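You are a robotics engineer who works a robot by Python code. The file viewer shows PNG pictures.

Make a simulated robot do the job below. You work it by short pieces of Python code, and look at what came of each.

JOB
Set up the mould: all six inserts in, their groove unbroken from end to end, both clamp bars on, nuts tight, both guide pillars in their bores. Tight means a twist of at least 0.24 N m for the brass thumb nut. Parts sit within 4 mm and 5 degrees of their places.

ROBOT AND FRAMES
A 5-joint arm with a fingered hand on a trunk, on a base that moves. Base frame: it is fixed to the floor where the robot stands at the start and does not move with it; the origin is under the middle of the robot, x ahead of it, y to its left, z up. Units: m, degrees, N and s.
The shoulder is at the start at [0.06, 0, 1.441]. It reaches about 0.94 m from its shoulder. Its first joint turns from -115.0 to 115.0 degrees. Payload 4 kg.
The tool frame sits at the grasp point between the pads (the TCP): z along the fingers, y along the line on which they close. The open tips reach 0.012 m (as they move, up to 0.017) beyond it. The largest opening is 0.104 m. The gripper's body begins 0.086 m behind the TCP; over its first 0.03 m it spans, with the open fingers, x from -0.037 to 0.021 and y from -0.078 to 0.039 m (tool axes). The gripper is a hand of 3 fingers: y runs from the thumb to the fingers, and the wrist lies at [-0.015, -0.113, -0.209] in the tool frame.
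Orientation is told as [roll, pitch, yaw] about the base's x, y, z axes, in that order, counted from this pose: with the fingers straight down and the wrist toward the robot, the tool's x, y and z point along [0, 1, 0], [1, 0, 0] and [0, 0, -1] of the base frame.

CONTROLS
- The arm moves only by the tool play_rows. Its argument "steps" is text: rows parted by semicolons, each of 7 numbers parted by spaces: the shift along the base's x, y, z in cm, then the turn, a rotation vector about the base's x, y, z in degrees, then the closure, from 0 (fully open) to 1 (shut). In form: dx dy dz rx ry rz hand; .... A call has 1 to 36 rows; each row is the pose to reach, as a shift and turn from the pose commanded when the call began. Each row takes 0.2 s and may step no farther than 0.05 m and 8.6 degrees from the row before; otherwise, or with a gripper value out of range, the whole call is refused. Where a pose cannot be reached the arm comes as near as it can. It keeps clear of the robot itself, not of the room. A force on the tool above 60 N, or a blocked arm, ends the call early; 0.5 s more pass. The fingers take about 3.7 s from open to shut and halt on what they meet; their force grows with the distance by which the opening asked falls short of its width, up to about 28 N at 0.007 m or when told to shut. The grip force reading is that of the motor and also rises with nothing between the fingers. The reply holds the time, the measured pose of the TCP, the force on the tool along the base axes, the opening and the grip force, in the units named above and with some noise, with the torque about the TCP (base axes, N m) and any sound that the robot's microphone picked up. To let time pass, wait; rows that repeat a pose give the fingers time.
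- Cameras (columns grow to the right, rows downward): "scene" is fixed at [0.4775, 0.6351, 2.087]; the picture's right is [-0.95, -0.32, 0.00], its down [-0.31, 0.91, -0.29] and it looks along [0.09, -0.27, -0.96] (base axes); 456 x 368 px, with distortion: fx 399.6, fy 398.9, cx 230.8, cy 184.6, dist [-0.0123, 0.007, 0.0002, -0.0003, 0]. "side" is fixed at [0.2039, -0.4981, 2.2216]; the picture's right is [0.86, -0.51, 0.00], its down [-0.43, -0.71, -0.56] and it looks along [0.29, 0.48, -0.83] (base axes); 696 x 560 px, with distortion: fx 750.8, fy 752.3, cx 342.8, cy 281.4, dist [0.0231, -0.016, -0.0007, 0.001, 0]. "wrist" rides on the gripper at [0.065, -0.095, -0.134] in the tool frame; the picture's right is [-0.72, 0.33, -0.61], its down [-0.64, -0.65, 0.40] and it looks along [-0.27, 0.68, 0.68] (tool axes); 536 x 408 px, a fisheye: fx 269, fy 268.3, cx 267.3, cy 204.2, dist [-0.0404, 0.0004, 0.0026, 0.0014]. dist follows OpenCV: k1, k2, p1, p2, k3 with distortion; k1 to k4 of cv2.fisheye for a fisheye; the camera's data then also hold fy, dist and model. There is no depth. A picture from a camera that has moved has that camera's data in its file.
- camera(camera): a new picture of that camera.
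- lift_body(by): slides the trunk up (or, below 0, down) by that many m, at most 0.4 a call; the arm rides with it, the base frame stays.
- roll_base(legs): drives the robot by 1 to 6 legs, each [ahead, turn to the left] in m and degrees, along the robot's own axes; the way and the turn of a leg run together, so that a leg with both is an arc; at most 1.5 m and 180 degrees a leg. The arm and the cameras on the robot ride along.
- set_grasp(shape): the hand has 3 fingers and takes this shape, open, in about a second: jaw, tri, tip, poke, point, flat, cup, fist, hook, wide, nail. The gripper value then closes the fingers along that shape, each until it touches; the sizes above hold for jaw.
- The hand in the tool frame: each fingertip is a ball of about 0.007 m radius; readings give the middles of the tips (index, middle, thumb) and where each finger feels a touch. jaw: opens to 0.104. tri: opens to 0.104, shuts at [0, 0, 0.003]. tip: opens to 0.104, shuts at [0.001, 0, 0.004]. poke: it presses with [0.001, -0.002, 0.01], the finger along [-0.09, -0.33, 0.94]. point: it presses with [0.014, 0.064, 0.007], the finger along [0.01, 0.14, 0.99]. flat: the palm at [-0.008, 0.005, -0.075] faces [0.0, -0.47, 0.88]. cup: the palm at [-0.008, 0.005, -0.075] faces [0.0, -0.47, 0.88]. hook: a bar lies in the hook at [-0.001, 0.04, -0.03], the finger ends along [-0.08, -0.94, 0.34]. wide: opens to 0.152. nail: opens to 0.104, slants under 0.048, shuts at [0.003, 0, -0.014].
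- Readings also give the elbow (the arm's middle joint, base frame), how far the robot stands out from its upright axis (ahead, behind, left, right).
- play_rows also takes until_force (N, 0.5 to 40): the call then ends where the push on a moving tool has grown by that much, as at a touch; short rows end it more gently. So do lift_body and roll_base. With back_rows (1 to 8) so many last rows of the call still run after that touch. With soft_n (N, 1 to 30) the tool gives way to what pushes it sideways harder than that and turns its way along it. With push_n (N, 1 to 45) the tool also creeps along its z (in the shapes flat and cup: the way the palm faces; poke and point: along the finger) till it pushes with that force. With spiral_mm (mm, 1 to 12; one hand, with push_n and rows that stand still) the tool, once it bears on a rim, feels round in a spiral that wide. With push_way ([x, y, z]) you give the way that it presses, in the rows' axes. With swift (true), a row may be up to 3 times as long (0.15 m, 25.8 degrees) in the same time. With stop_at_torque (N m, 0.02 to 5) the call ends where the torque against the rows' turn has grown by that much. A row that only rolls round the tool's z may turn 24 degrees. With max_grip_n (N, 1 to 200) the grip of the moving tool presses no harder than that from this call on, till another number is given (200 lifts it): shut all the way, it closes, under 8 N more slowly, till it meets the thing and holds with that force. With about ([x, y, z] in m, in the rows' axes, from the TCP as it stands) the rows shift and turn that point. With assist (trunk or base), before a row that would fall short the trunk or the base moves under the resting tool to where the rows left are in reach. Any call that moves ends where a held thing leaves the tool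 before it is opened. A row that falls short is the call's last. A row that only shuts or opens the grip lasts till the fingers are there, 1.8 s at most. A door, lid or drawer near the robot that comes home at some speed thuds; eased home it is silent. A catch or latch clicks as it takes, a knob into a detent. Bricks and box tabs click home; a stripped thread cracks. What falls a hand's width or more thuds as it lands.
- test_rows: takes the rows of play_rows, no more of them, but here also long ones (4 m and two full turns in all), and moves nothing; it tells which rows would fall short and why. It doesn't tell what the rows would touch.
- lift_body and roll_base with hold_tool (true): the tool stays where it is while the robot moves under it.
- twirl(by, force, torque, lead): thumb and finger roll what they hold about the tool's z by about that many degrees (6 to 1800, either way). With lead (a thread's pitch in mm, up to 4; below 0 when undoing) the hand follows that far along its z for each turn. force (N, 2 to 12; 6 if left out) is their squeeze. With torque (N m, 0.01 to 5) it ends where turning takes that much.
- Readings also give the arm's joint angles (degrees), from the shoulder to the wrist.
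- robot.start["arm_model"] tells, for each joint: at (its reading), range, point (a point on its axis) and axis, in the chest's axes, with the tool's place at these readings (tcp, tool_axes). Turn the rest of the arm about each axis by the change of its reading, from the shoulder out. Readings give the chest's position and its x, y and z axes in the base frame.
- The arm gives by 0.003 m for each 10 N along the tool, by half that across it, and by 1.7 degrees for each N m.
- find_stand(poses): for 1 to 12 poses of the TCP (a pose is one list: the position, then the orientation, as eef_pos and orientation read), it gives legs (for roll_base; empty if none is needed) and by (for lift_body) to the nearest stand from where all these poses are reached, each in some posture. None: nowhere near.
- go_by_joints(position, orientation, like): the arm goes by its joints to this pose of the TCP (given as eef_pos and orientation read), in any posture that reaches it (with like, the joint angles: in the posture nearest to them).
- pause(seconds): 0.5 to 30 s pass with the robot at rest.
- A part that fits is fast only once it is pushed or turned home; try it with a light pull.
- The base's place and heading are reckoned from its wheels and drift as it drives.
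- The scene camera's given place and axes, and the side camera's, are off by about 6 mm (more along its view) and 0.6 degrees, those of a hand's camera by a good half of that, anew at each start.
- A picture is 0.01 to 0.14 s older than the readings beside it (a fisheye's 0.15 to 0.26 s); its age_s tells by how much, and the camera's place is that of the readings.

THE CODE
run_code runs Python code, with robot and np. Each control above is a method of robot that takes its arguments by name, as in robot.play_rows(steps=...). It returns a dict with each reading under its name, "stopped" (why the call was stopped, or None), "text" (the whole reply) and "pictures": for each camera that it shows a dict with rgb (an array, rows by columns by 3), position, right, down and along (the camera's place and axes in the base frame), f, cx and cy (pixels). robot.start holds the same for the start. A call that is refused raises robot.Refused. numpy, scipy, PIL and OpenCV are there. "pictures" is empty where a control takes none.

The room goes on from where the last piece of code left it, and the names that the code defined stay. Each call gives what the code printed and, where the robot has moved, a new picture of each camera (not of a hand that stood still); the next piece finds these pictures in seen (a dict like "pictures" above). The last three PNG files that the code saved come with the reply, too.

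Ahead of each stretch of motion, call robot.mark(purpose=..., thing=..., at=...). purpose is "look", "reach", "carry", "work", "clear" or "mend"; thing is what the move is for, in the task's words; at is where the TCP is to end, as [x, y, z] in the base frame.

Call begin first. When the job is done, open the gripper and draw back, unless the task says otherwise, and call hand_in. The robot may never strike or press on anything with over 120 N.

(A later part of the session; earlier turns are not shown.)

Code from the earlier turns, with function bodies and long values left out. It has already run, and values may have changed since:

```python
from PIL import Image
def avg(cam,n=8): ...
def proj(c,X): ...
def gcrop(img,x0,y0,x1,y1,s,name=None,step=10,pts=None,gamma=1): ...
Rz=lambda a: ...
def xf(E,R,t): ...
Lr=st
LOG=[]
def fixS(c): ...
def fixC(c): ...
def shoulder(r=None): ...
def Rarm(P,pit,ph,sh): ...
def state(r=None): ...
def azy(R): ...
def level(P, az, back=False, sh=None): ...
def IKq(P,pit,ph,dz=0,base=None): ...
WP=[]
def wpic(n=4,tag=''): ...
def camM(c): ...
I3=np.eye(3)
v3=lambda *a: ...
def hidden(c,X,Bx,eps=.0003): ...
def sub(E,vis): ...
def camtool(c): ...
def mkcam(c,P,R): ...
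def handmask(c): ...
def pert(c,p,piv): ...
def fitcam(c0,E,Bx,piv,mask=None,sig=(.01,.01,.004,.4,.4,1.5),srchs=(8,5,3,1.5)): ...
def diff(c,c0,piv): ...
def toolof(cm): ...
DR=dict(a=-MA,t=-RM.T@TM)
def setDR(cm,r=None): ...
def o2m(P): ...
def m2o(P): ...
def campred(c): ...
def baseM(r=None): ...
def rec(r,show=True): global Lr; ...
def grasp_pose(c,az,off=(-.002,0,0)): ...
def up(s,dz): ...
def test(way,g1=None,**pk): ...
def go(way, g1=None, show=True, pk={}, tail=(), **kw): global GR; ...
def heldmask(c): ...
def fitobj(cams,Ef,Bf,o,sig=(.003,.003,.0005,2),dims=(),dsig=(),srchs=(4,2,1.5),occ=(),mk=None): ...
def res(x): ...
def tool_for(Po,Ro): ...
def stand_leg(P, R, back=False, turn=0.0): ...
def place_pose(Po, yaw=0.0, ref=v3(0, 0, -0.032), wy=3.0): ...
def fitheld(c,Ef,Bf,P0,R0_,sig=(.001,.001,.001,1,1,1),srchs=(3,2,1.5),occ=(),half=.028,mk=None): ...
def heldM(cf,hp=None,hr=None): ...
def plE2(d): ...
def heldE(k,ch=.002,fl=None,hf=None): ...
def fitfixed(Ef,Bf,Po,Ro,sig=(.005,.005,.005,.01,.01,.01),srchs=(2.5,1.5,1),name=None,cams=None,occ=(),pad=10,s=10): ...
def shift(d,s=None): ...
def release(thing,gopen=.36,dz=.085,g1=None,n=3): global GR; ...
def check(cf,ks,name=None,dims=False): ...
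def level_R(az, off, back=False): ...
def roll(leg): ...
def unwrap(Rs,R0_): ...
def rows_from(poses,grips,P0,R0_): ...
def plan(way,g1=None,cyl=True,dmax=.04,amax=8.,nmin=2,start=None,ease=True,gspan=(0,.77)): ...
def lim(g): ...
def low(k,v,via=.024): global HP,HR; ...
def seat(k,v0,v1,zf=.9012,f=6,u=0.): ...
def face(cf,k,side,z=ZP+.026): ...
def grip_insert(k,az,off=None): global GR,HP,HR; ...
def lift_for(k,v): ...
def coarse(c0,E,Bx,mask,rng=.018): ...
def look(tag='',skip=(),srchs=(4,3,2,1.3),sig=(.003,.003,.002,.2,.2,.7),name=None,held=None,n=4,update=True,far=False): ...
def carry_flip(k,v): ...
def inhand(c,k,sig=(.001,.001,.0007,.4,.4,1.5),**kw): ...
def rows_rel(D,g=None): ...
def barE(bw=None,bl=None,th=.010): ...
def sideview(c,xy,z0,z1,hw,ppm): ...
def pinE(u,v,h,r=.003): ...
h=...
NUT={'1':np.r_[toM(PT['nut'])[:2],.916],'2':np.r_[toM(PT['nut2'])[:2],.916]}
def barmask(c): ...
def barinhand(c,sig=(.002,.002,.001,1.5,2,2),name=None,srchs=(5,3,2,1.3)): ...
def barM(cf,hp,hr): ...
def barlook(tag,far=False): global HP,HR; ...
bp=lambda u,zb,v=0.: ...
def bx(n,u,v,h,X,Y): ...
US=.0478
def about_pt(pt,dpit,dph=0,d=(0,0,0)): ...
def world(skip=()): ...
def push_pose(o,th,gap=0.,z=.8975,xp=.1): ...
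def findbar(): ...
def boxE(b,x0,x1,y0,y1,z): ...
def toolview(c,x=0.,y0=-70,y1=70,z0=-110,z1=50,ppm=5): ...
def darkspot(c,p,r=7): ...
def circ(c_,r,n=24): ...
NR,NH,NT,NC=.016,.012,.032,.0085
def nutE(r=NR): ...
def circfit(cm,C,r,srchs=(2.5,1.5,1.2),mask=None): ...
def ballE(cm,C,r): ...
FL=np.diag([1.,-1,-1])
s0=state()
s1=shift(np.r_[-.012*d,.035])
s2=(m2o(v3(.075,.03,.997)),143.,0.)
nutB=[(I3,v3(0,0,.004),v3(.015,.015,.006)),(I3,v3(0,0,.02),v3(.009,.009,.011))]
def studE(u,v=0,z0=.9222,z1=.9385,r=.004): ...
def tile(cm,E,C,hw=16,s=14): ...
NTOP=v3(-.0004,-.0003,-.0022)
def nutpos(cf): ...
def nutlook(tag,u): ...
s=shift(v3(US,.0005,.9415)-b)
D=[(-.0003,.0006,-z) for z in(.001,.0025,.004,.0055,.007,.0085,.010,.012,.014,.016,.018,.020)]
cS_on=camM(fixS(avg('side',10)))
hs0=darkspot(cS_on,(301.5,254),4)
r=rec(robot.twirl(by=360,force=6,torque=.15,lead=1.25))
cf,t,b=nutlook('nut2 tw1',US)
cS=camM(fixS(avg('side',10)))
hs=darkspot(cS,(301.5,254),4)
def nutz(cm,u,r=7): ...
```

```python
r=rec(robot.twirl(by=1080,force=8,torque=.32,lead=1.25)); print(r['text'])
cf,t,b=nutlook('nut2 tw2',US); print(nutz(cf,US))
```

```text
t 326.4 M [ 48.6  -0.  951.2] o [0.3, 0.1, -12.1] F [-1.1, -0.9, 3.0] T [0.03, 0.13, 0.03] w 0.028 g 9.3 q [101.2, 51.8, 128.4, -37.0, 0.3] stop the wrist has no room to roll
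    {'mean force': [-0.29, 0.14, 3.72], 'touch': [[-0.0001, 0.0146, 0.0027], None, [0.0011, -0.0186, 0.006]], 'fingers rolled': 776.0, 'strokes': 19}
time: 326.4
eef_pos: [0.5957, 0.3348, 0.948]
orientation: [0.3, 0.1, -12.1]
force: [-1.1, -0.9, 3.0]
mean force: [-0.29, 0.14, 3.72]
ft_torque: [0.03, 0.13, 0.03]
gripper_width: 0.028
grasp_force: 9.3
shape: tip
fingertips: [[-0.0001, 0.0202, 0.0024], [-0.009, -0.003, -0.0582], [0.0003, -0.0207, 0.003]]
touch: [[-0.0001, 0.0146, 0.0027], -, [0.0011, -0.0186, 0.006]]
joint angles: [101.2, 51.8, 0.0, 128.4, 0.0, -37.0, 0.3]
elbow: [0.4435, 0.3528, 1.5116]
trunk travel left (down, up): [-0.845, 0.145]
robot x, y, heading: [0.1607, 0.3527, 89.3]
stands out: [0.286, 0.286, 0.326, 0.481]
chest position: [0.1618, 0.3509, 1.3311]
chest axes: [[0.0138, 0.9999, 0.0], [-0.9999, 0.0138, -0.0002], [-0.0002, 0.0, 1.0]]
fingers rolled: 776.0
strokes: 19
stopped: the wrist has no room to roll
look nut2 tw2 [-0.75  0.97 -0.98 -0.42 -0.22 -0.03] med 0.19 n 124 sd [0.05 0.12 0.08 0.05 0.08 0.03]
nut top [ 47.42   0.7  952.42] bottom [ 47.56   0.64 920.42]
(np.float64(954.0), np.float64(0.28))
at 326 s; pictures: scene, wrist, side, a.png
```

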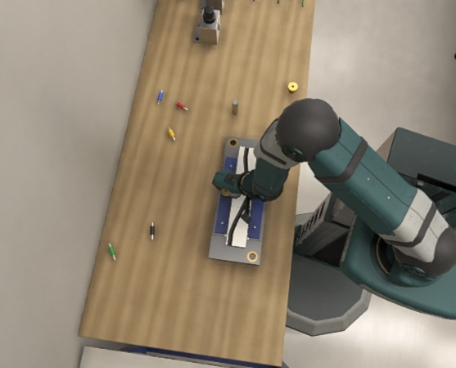

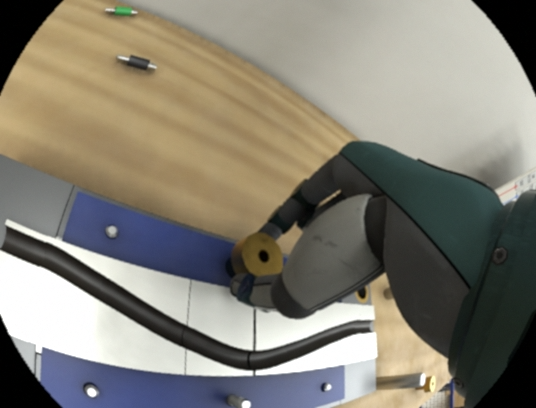

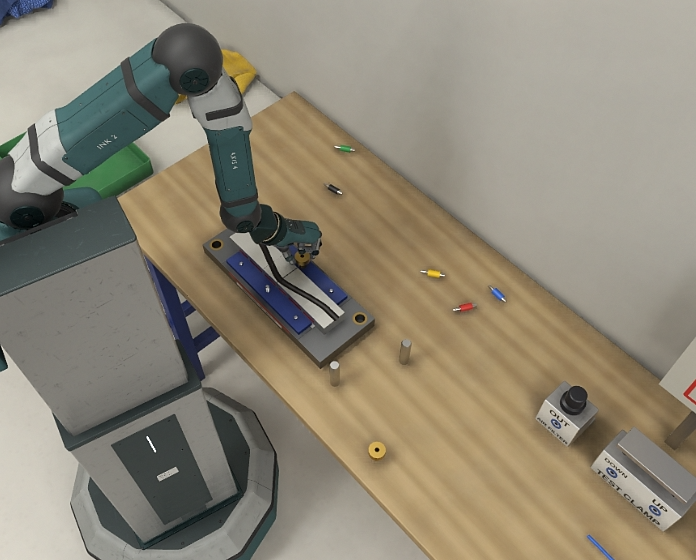

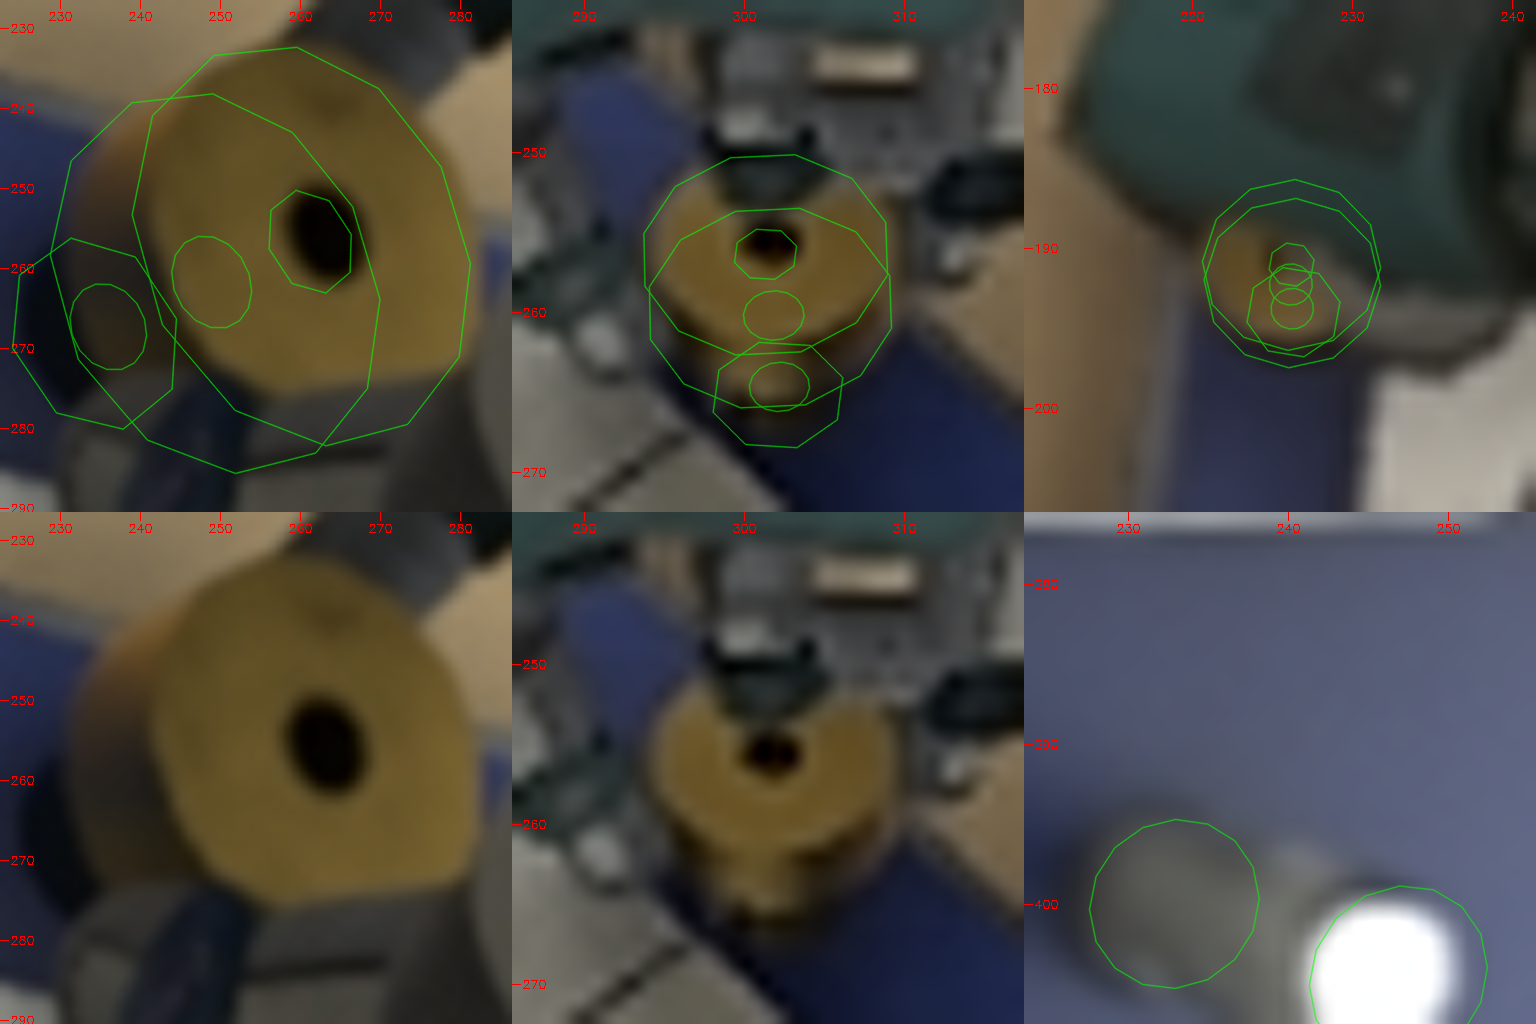

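```python
PT=v3(0,-.0003,.0033)
def yawed(dy,dM=(0,0,0),s0=None):
    s0=s0 or state(); sh=shoulder(); R=Rarm(*s0,sh); X=s0[0]+R@PT+Rz(-DR['a'])@np.array(dM,float); az=azy(R)+dy; P=s0[0]
    for i in range(3): pit,ph=level(P,az); P=X-Rarm(P,pit,ph,sh)@PT
    return P,pit,ph
for a in(0,14,-14,-20):
    s=yawed(a); print(a,s,IKq(*s)[0].round(1),Rarm(*s,shoulder())[:,2].round(3))
print(test([yawed(14,(0,0,.003))]))
```

```text
0 (array([0.5957, 0.3348, 0.948 ]), np.float64(143.0022418199709), np.float64(0.14777400992505818)) [101.5  51.8 128.2 -37.    0.1] [ 0.     0.002 -1.   ]
14 (array([0.5957, 0.3354, 0.948 ]), np.float64(141.95306910060847), np.float64(-15.694924461486949)) [100.1  51.8 128.4 -38.3 -15.7] [ 0.005 -0.166 -0.986]
-14 (array([0.5954, 0.3342, 0.948 ]), np.float64(141.8827275846276), np.float64(16.16789823974213)) [102.7  52.7 129.2 -40.   16.2] [ 0.076  0.154 -0.985]
-20 (array([0.5952, 0.334 , 0.9479]), np.float64(140.64499729863704), np.float64(23.233884696554412)) [103.2  53.5 130.  -42.8  23.2] [ 0.134  0.212 -0.968]
True
at 326 s; pictures: scene, wrist, side
```

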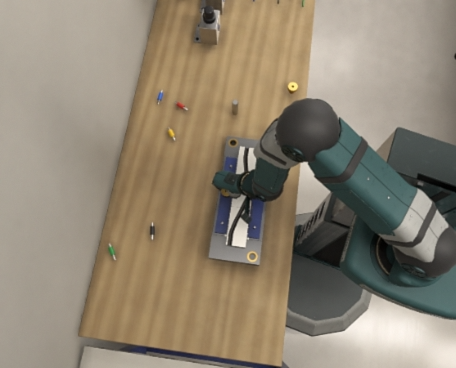

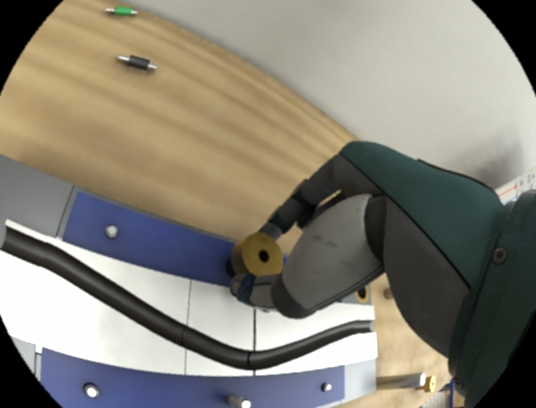

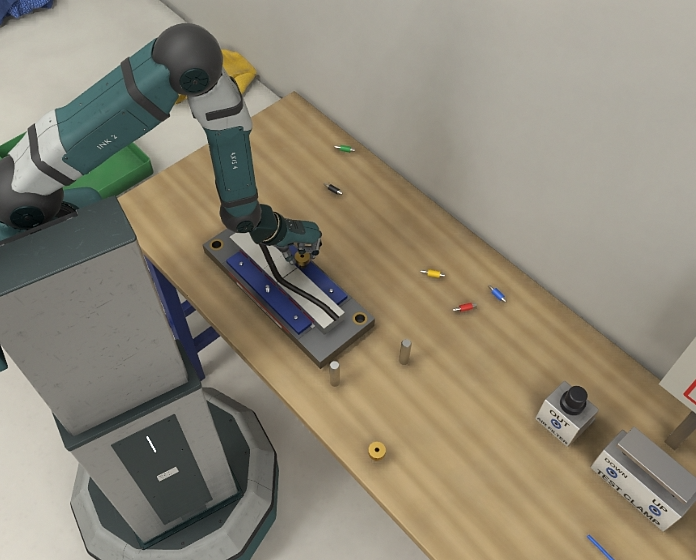

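```python
GR=.63; s,poses,g=plan([yawed(20,(0,0,.003))],amax=7)
rec(robot.play_rows(steps='0 0 0 0 0 0 0.63;'+s)); print(Lr['fingertips'])
def pinchlook(tag,u):
    cf=look(tag,held=nutB); P,R=toolof(cf); print('pinch centre',((P+R@PT)*1000).round(2),'az %.1f'%azy(R),'nut top',nutz(cf,u))
    Image.fromarray(tile(cf,xf(nutE(),I3,v3(u,.0005,.954)),v3(u,0,.95),60,6)).save('a.png'); return cf,P+R@PT
cf,X=pinchlook('wind',US)
```

```text
t 329.0 M [ 47.    1.5 952.5] o [-14.1, -0.1, 7.8] F [-0.7, -0.3, -0.4] T [-0.01, 0.0, -0.01] w 0.0392 g 0.0 q [99.2, 51.8, 129.5, -40.6, -22.4] stop None
    {"joints allow a turn about the tool's z of": [0.0, 0.0]}
[[0.0005, 0.0268, 0.0038], [-0.0091, -0.004, -0.0478], [-0.0008, -0.027, 0.0031]]
look wind [ 0.75 -0.06  0.91  0.01 -0.25  0.1 ] med 0.18 n 145 sd [0.04 0.11 0.08 0.04 0.06 0.03]
pinch centre [ 47.39   0.7  950.23] az -4.2 nut top (np.float64(954.9), np.float64(0.49))
at 329 s; pictures: scene, wrist, side, a.png
```

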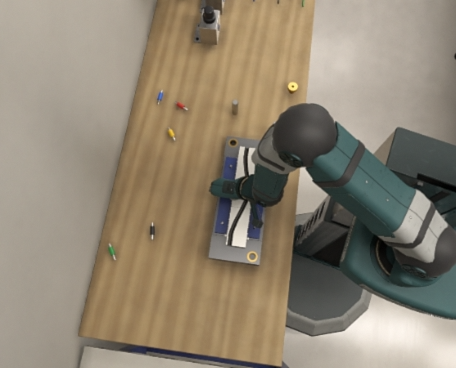

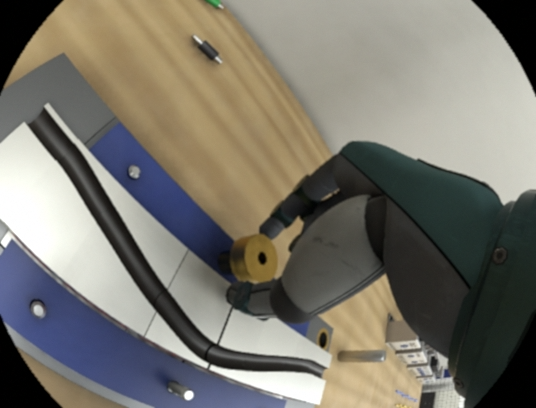

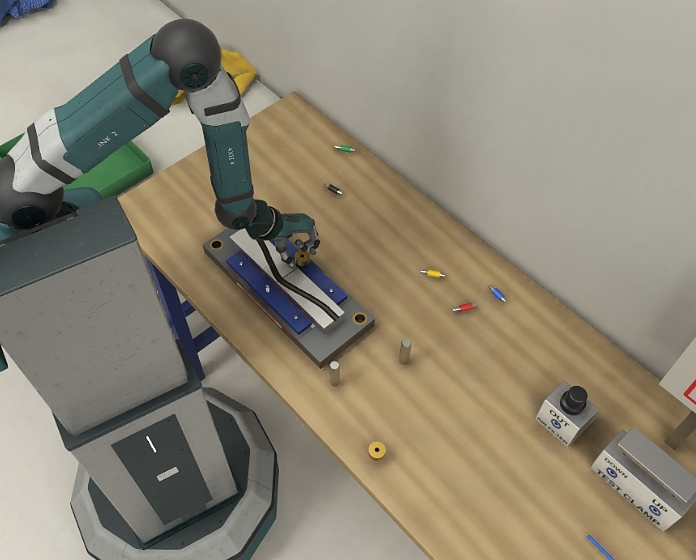

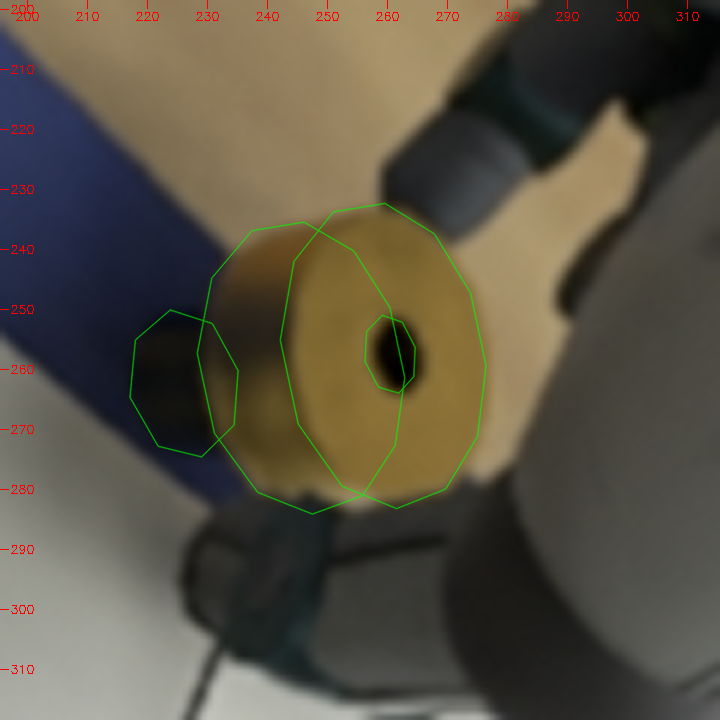

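```python
rec(robot.play_rows(steps='0.02 0 -0.09 0 0 0 1',max_grip_n=200)); GR=1.; print(Lr['fingertips'])
def stroke(deg,step=2.,**kw):
    s0=state(); sh=shoulder(); n=int(round(abs(deg)/step)); ss=[yawed(a,s0=s0) for a in np.linspace(0,deg,n+1)[1:]]
    r=rec(robot.play_rows(steps=rows_from([(s[0],Rarm(*s,sh)) for s in ss],[GR]*n,s0[0],Rarm(*s0,sh)),**kw)); print(Lr['fingertips']); return r
stroke(-40,stop_at_torque=.27)
```

```text
t 330.5 M [ 47.7   1.4 952.5] o [-14.0, -0.1, 7.9] F [-1.0, -2.0, -0.7] T [-0.01, -0.03, 0.03] w 0.025 g 28.1 q [99.1, 52.0, 129.4, -40.7, -22.4] stop None
    {'touch': [[-0.0004, 0.0154, 0.0026], None, [0.0002, -0.0159, 0.0013]], "joints allow a turn about the tool's z of": [0.0, 0.0]}
[[0.0002, 0.0187, 0.0032], [-0.0093, -0.0037, -0.053], [-0.001, -0.0212, 0.0033]]
t 336.3 M [ 50.    4.7 952.7] o [8.8, -0.1, -24.0] F [-0.8, -6.0, -0.3] T [-0.07, 0.0, 0.33] w 0.0238 g 28.4 q [101.8, 52.3, 129.5, -39.7, 14.3] stop stopped in row 17: the torque grew by the amount asked; the commanded pose is now the measured one
    {'touch': [[-0.0012, 0.0155, 0.0031], None, [-0.0013, -0.0163, 0.0033]], "joints allow a turn about the tool's z of": [0.0, 0.0], 'stopped in row 17': 'the torque grew by the amount asked; the commanded pose is now the measured one'}
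[[0.0002, 0.0187, 0.0032], [-0.0089, -0.002, -0.0596], [-0.0011, -0.0206, 0.003]]
at 336 s; pictures: scene, wrist, side
```

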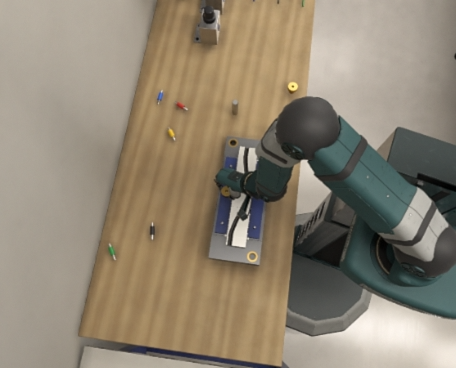

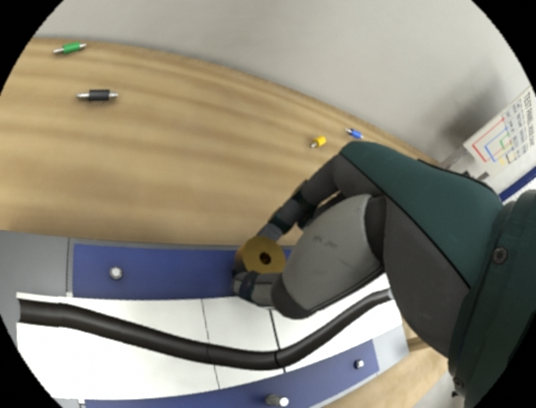

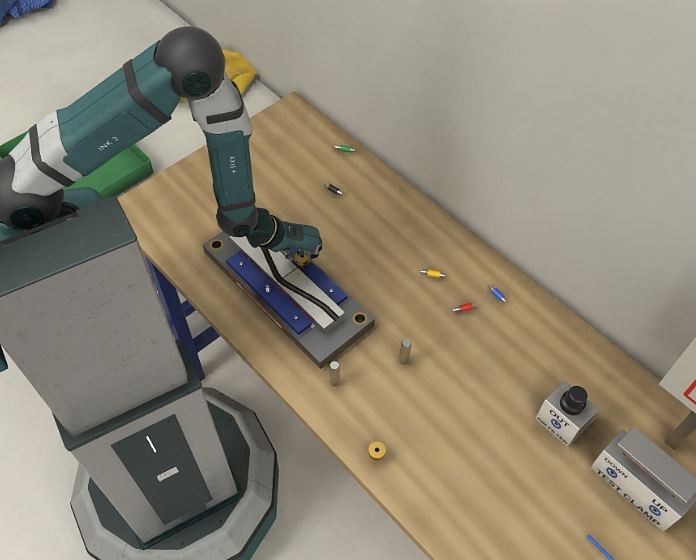

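```python
r=rec(robot.pause(seconds=.5)); 
assert Lr['ft_torque'][2]>.28
cf,X=pinchlook('tight',US)
b=baseM(); h=np.radians(b[2]); LEG=-.42; dv=LEG*v3(np.cos(h),np.sin(h),0); print(b,b[:2]+dv[:2])
s0=state(); s1=up(s0,.022); s2=(m2o(np.r_[NUT['1'][:2],1.005]-dv),143.,0.); print(IKq(*s2),IKq(*up(s2,-.092)),test([s1,s2]))
```

```text
t 336.8 M [ 50.    4.6 952.6] o [8.8, -0.1, -24.0] F [-0.6, -6.0, 0.8] T [-0.06, -0.02, 0.25] w 0.0238 g 27.8 q [101.8, 52.3, 129.5, -39.7, 14.3] stop None
    {'mean force': [-1.18, -5.93, -0.2], 'touch': [[-0.0013, 0.0148, 0.003], None, [-0.0005, -0.0153, 0.0022]]}
Traceback (most recent call last):
  File "code96", line 2, in <module>
    assert Lr['ft_torque'][2]>.28
           ^^^^^^^^^^^^^^^^^^^^^^
AssertionError
at 337 s; pictures: scene, wrist, side
```

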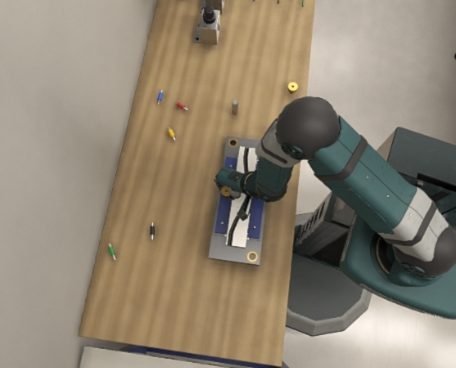

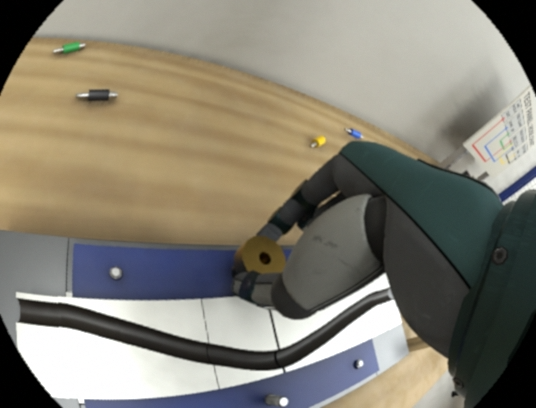

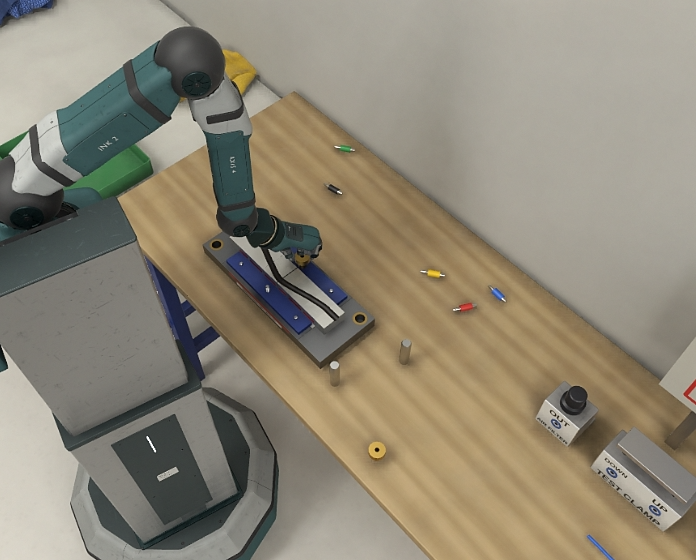

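```python
def tq(n=4):
    T=np.array([rec(robot.pause(seconds=.5),False)['ft_torque'] for i in range(n)]); print(T[:,2],T.mean(0),Lr['mean force']); return T.mean(0)
tq(4)
free=np.array([l['ft_torque'] for l in LOG if 'touch' not in l and l['grasp_force']<1]); print(free.mean(0),free.std(0),len(free))
```

```text
[0.28 0.32 0.29 0.3 ] [-0.0425 -0.0275  0.2975] [-1.17, -5.92, 0.0]
[-0.0011 -0.0044 -0.0008] [0.0223 0.0202 0.0217] 36
at 339 s; pictures: scene, wrist, side
```

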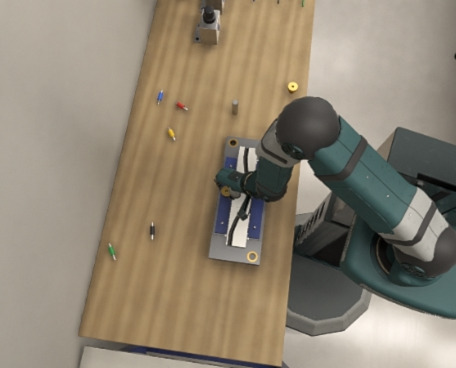

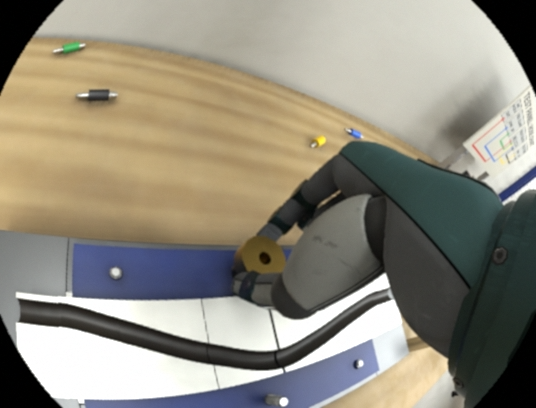

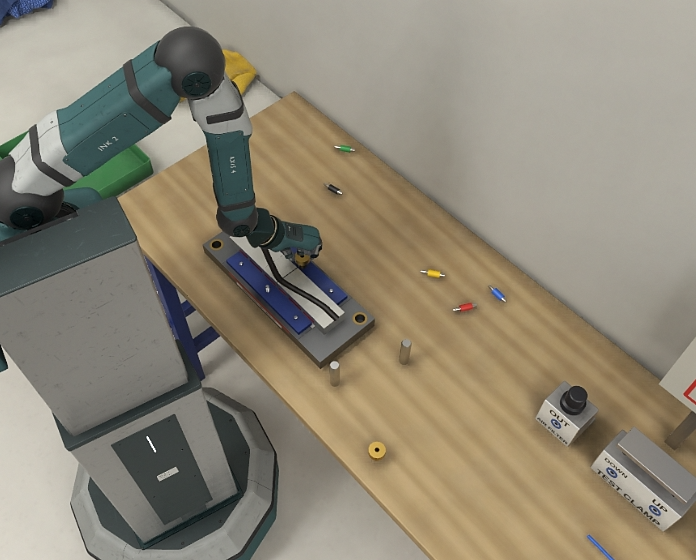

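```python
def stroke(deg,step=2.,dM=(0,0,0),**kw):
    s0=state(); sh=shoulder(); n=int(round(abs(deg)/step)); ss=[yawed(deg*f,np.array(dM)*min(1,2*f),s0=s0) for f in np.linspace(0,1,n+1)[1:]]
    r=rec(robot.play_rows(steps=rows_from([(s[0],Rarm(*s,sh)) for s in ss],[GR]*n,s0[0],Rarm(*s0,sh)),**kw)); print(Lr['fingertips']); return r
stroke(-8,dM=(-.0003,-.0007,0),stop_at_torque=.08); tq(3)
```

```text
t 340.5 M [ 57.9  -3.4 952.8] o [15.1, -0.6, -32.4] F [8.5, -4.0, -2.4] T [-0.02, -0.04, 0.02] w 0.0084 g 28.0 q [102.7, 53.5, 129.2, -42.9, 24.0] stop stopped in row 4: the held thing left the tool; the commanded pose is now the measured one
    {'touch': [[0.0033, 0.0086, 0.0], None, None], "joints allow a turn about the tool's z of": [0.0, 0.0], 'stopped in row 4': 'the held thing left the tool; the commanded pose is now the measured one'}
[[0.0013, 0.0092, 0.0029], [-0.0089, -0.002, -0.0596], [0.0102, 0.0114, -0.0071]]
[0.   0.03 0.01] [ 0.0067 -0.0167  0.0133] [11.59, -2.19, -0.59]
at 342 s; pictures: scene, wrist, side
```

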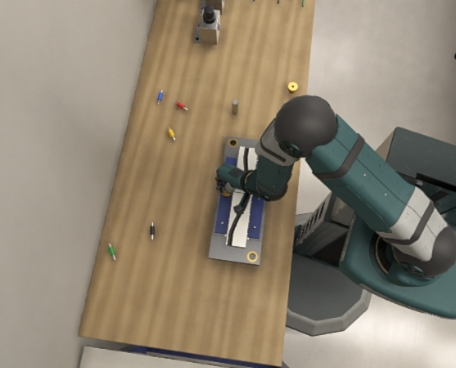

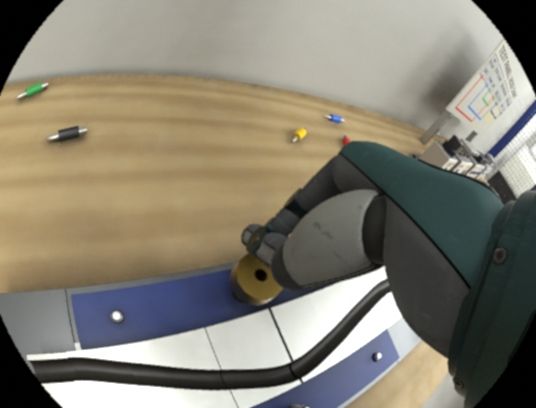

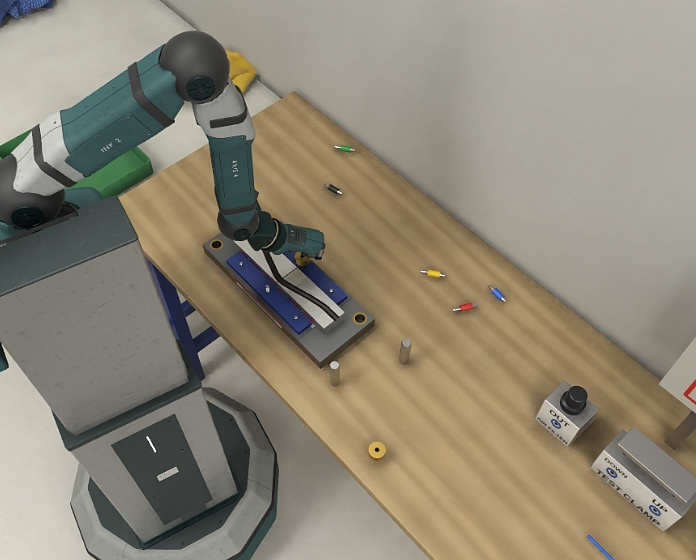

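```python
s0=state(); sh=shoulder(); R=Rz(DR['a'])@Rarm(*s0,sh); X=o2m(s0[0])+R@PT; print(X,azy(R))
s1=shift(.0015*R[:,1]+[0,0,.014]); s2=yawed(-10-azy(R),v3(US,.0015,.967)-X)
robot.mark(purpose='mend',thing='brass thumb nut',at=m2o(v3(US,0,.951)).tolist())
go([s1,s2],g1=.6,pk=dict(dmax=.008,amax=6,gspan=(0.05,.12))); print(Lr['fingertips'])
cf,X=pinchlook('re',US)
```

```text
[ 0.06   -0.0027  0.9519] -44.59920692108904
t 345.2 M [ 43.7   4.2 968.8] o [-9.7, 0.3, 2.2] F [-0.3, 0.6, -0.4] T [0.02, -0.02, -0.02] w 0.0356 g 0.0 q [99.7, 48.3, 131.1, -37.2, -15.9] stop None
    {"joints allow a turn about the tool's z of": [0.0, 0.0]}
[[-0.0012, 0.0302, 0.0061], [-0.0089, -0.0041, -0.0478], [0.0003, -0.0291, 0.0029]]
look re [-0.43 -0.32 -0.31 -0.01 -0.16 -0.02] med 0.15 n 133 sd [0.06 0.12 0.08 0.04 0.06 0.03]
pinch centre [ 42.88   3.36 965.27] az -9.8 nut top (np.float64(955.1), np.float64(0.44))
at 347 s; pictures: scene, wrist, side, a.png
```

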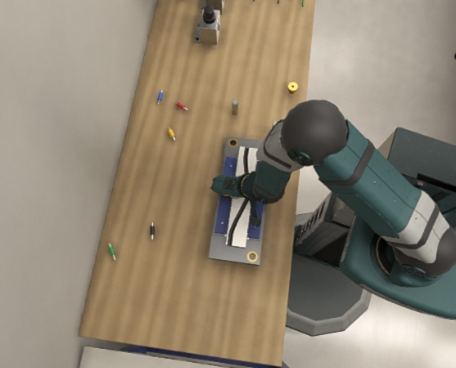

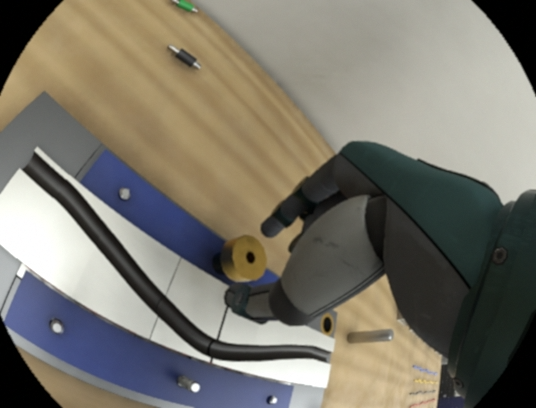

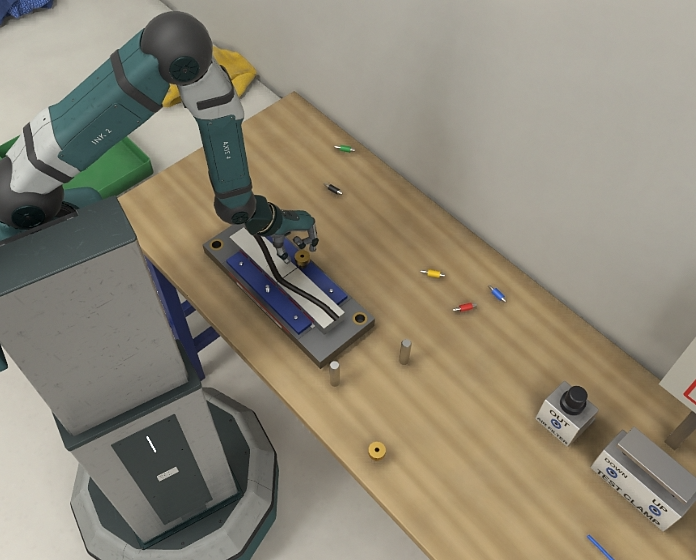

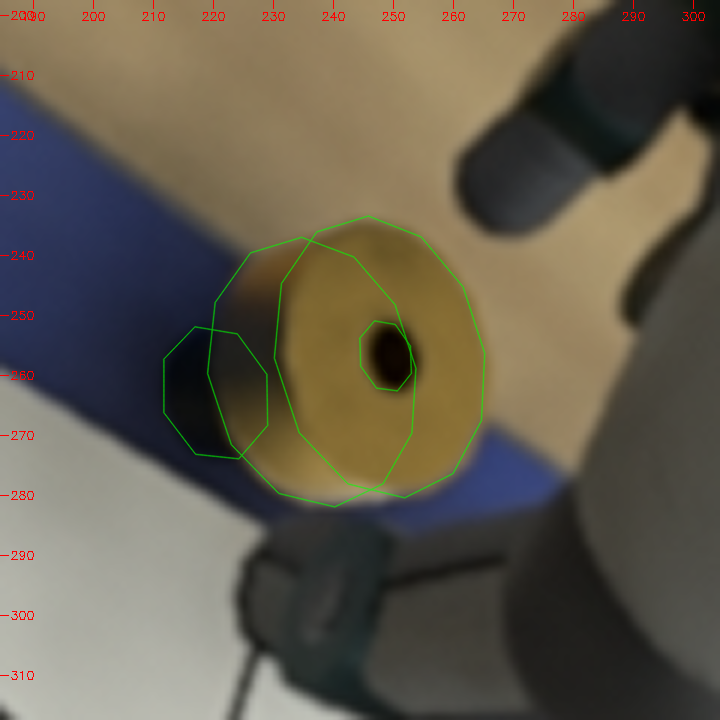

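```python
dM=v3(.0477,-.0015,.9478)-X
go([shift(dM*[.9,.9,.35]),shift(dM)],pk=dict(dmax=.007),until_force=5); print(Lr['fingertips'])
cf,X=pinchlook('re2',US)
```

```text
t 350.4 M [ 47.1  -0.8 951.1] o [-9.8, 0.2, 2.1] F [0.3, -0.7, 0.6] T [0.0, 0.03, 0.01] w 0.0356 g 0.0 q [99.9, 51.6, 128.5, -37.9, -16.1] stop None
    {"joints allow a turn about the tool's z of": [0.0, 0.0]}
[[-0.0012, 0.0302, 0.0061], [-0.0089, -0.0041, -0.0478], [0.0003, -0.0291, 0.0029]]
look re2 [ 1.27  0.19  0.75  0.01 -0.06  0.03] med 0.21 n 125 sd [0.05 0.1  0.08 0.04 0.08 0.03]
pinch centre [ 47.95  -1.15 948.62] az -9.9 nut top (np.float64(955.0), np.float64(0.37))
at 352 s; pictures: scene, wrist, side, a.png
```

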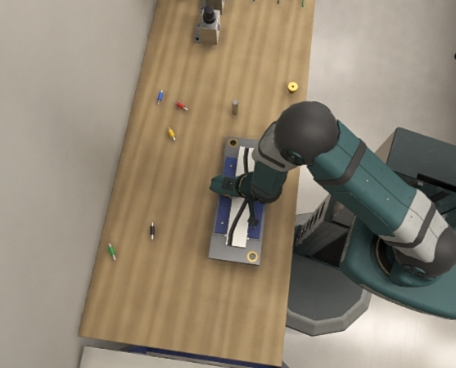

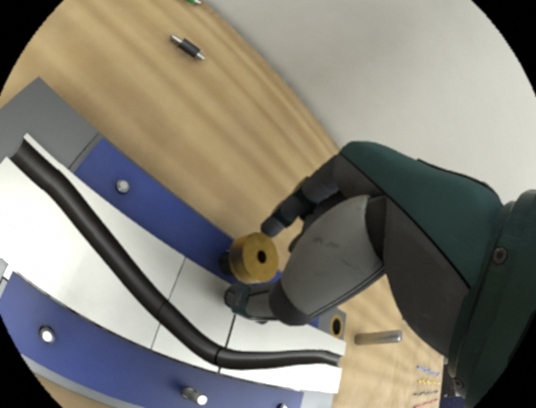

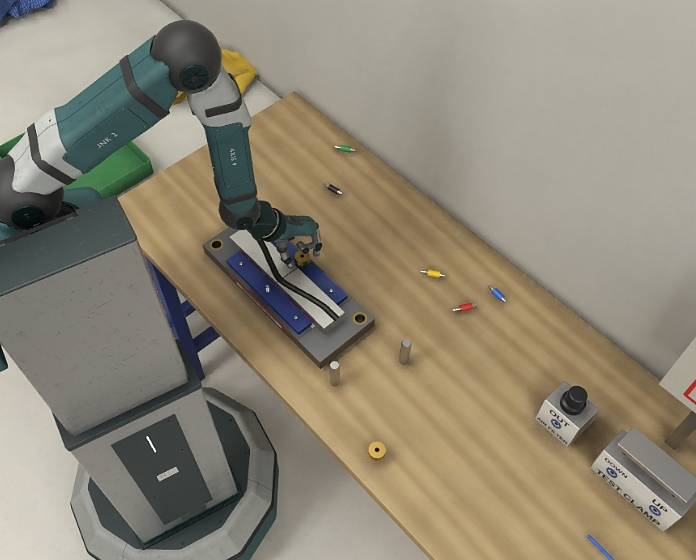

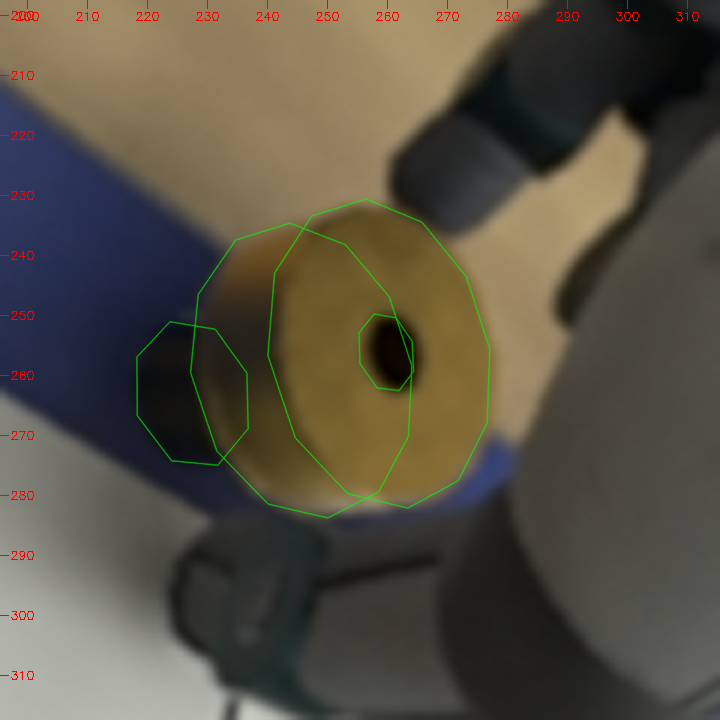

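```python
rec(robot.play_rows(steps='0 0.04 -0.05 0 0 0 0.85')); GR=.85; print(Lr['fingertips'])
assert Lr['grasp_force']>24
stroke(-16,dM=(0,-.0005,0),stop_at_torque=.29); tq(3)
```

```text
t 355.0 M [ 51.5  -2.3 951.7] o [-9.8, 0.3, 2.0] F [3.2, -0.8, 2.0] T [-0.04, -0.02, -0.06] w 0.0179 g 10.7 q [100.0, 51.7, 128.3, -37.9, -16.1] stop None
    {'touch': [[0.0008, 0.0128, 0.0045], None, [0.0013, -0.0202, 0.0038]], "joints allow a turn about the tool's z of": [0.0, 0.0]}
[[0.0004, 0.0178, 0.0049], [-0.0096, -0.0045, -0.0519], [-0.0001, -0.0229, 0.0032]]
Traceback (most recent call last):
  File "code101", line 2, in <module>
    assert Lr['grasp_force']>24
           ^^^^^^^^^^^^^^^^^^^^
AssertionError
at 355 s; pictures: scene, wrist, side
```

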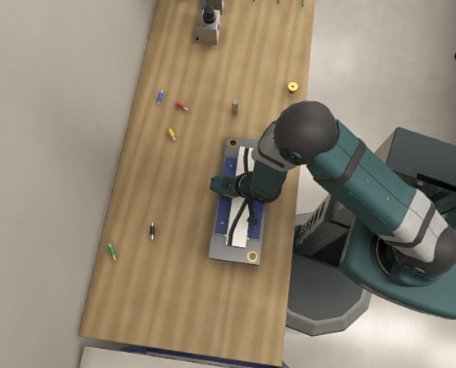

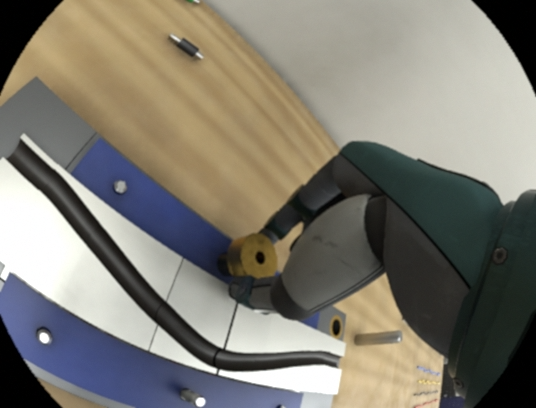

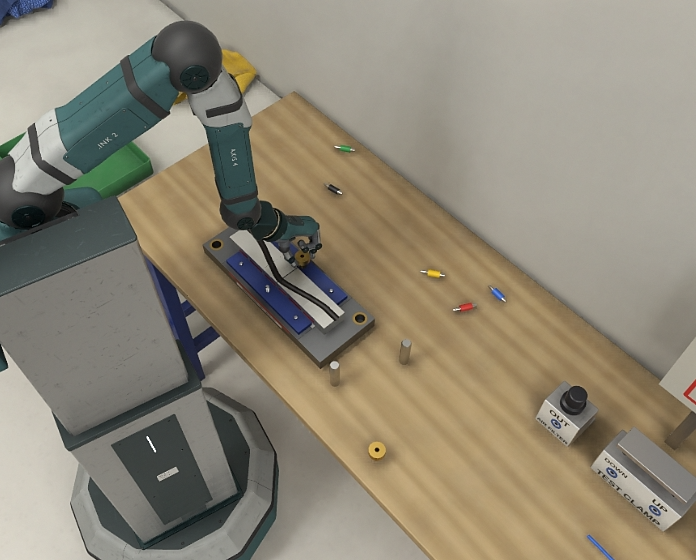

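```python
c=wpic(3,'odd'); old=[w for w in WP if w['tag'] in('nut2 tw2','wind','re2')]
Image.fromarray(np.vstack([np.hstack([gcrop(x['rgb'],210,160,400,340,3,gamma=.7,step=20) for x in pair]) for pair in((old[1],old[2]),(old[0],c))])).save('a.png')
r=rec(robot.pause(seconds=2)); print(Lr['fingertips'])
```

```text
t 357.0 M [ 51.   -3.6 952.1] o [-9.7, 0.1, 1.8] F [4.2, -6.9, 1.4] T [-0.07, -0.01, -0.11] w 0.0195 g 17.2 q [100.1, 51.8, 128.4, -38.3, -16.0] stop None
    {'mean force': [3.66, -3.51, 0.78], 'touch': [[0.0081, 0.0127, 0.006], None, [0.0025, -0.0202, 0.0042]]}
[[0.0092, 0.0164, 0.0048], [-0.0096, -0.0018, -0.0585], [0.0013, -0.0234, 0.0027]]
at 357 s; pictures: scene, wrist, side, a.png
```

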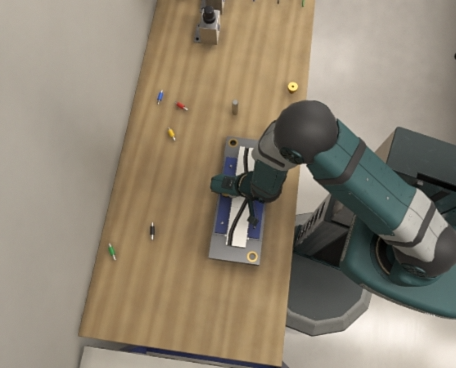

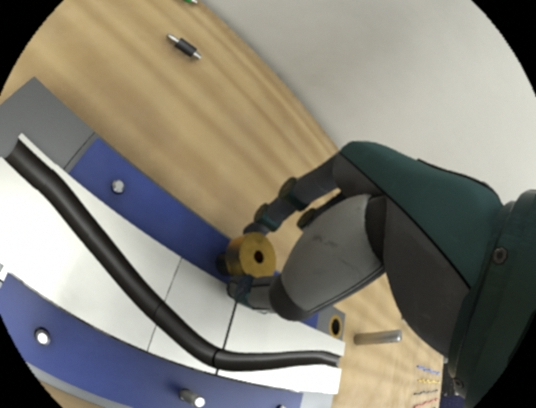

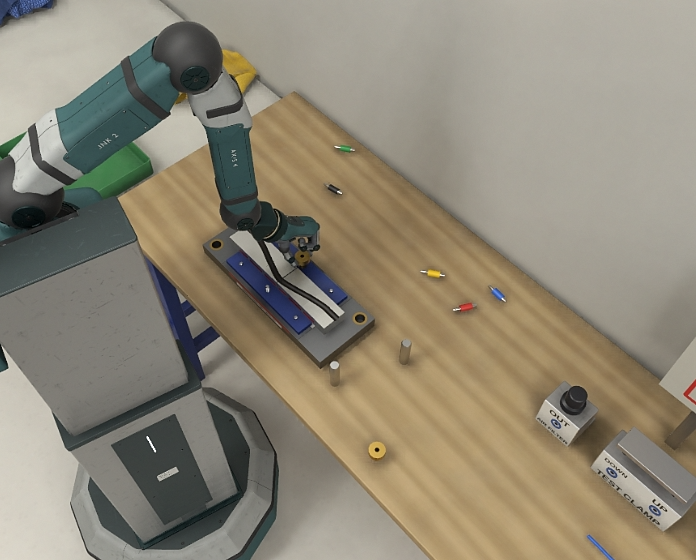

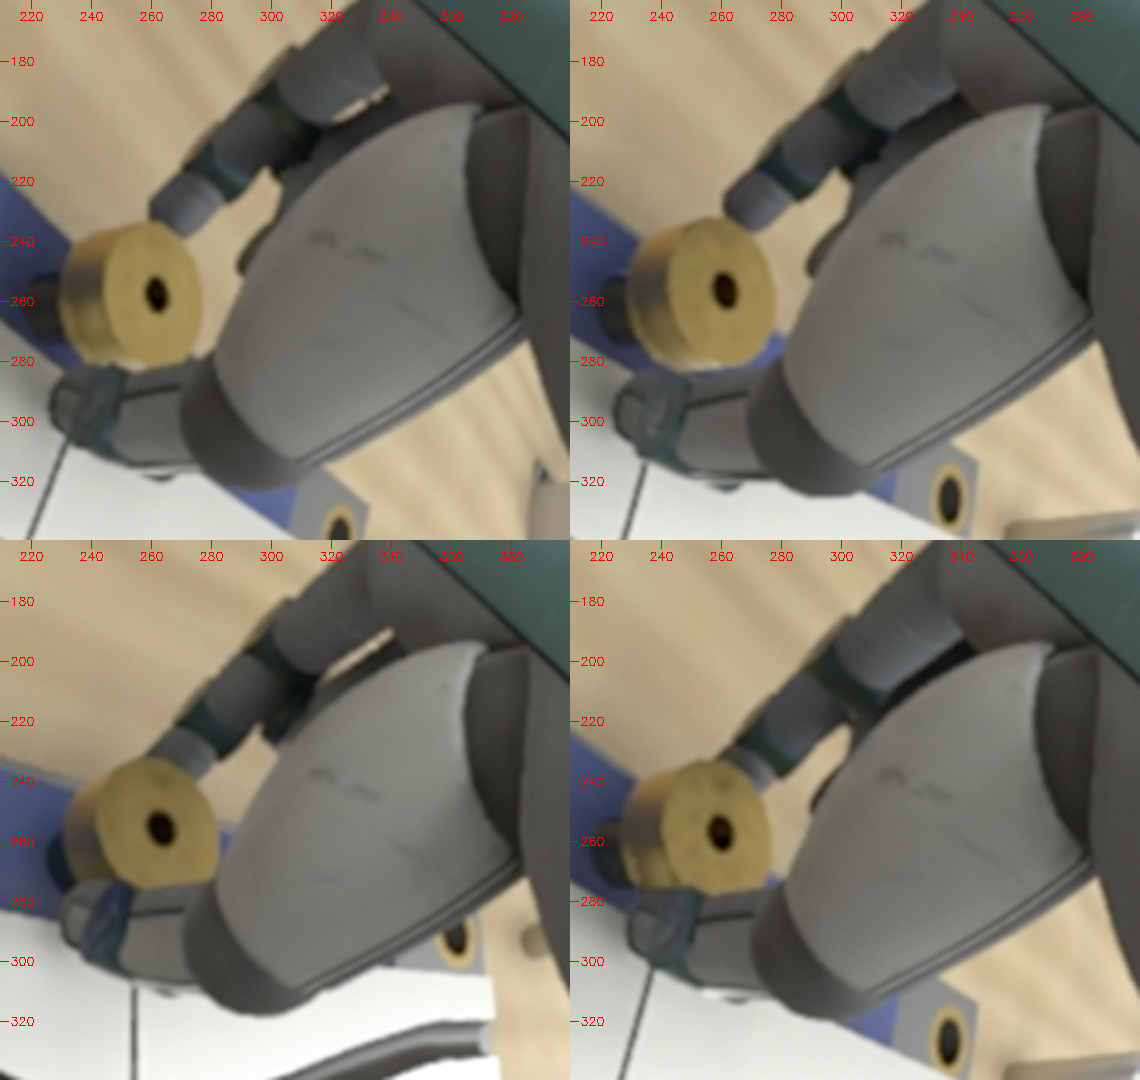

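```python
rec(robot.play_rows(steps='0 0 0.15 0 0 0 0.6')); print(Lr['fingertips'])
rec(robot.set_grasp(shape='jaw')); GR=0.; print(Lr['fingertips'])
cf,X=pinchlook('jaw',US); rec(robot.pause(seconds=.5)); print(Lr['fingertips'])
```

```text
t 357.7 M [ 51.1   0.7 952.3] o [-9.7, 0.2, 2.0] F [-1.4, 0.6, 0.4] T [-0.02, -0.02, 0.03] w 0.0345 g 0.1 q [99.9, 51.6, 128.6, -38.1, -15.9] stop None
    {"joints allow a turn about the tool's z of": [0.0, 0.0]}
[[0.0089, 0.0215, 0.0047], [-0.0082, -0.0026, -0.0583], [0.0009, -0.0277, 0.003]]
t 358.7 M [ 49.8   0.6 952.6] o [-9.7, 0.2, 2.0] F [0.1, -0.6, -0.8] T [-0.03, 0.04, 0.01] w 0.0945 g 0.1 q [99.9, 51.7, 128.6, -38.2, -15.9] stop None
[[0.0058, 0.0573, 0.0026], [-0.0117, 0.0562, 0.005], [0.0, -0.0581, 0.0021]]
look jaw [-1.24 -1.08 -0.62 -0.1  -0.22 -0.04] med 0.23 n 120 sd [0.05 0.11 0.08 0.05 0.09 0.03]
pinch centre [ 48.2   -1.01 948.7 ] az -10.1 nut top (np.float64(954.9), np.float64(0.35))
t 361.1 M [ 48.5  -0.3 952.3] o [-9.7, 0.2, 2.0] F [-0.2, 0.2, -0.2] T [0.0, 0.0, 0.01] w 0.095 g 0.0 q [99.9, 51.6, 128.6, -38.1, -15.9] stop None
    {'mean force': [0.03, -0.09, 0.05]}
[[0.0058, 0.0573, 0.0026], [-0.0104, 0.0587, 0.0042], [0.0002, -0.0593, 0.0017]]
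at 361 s; pictures: scene, wrist, side, a.png
```

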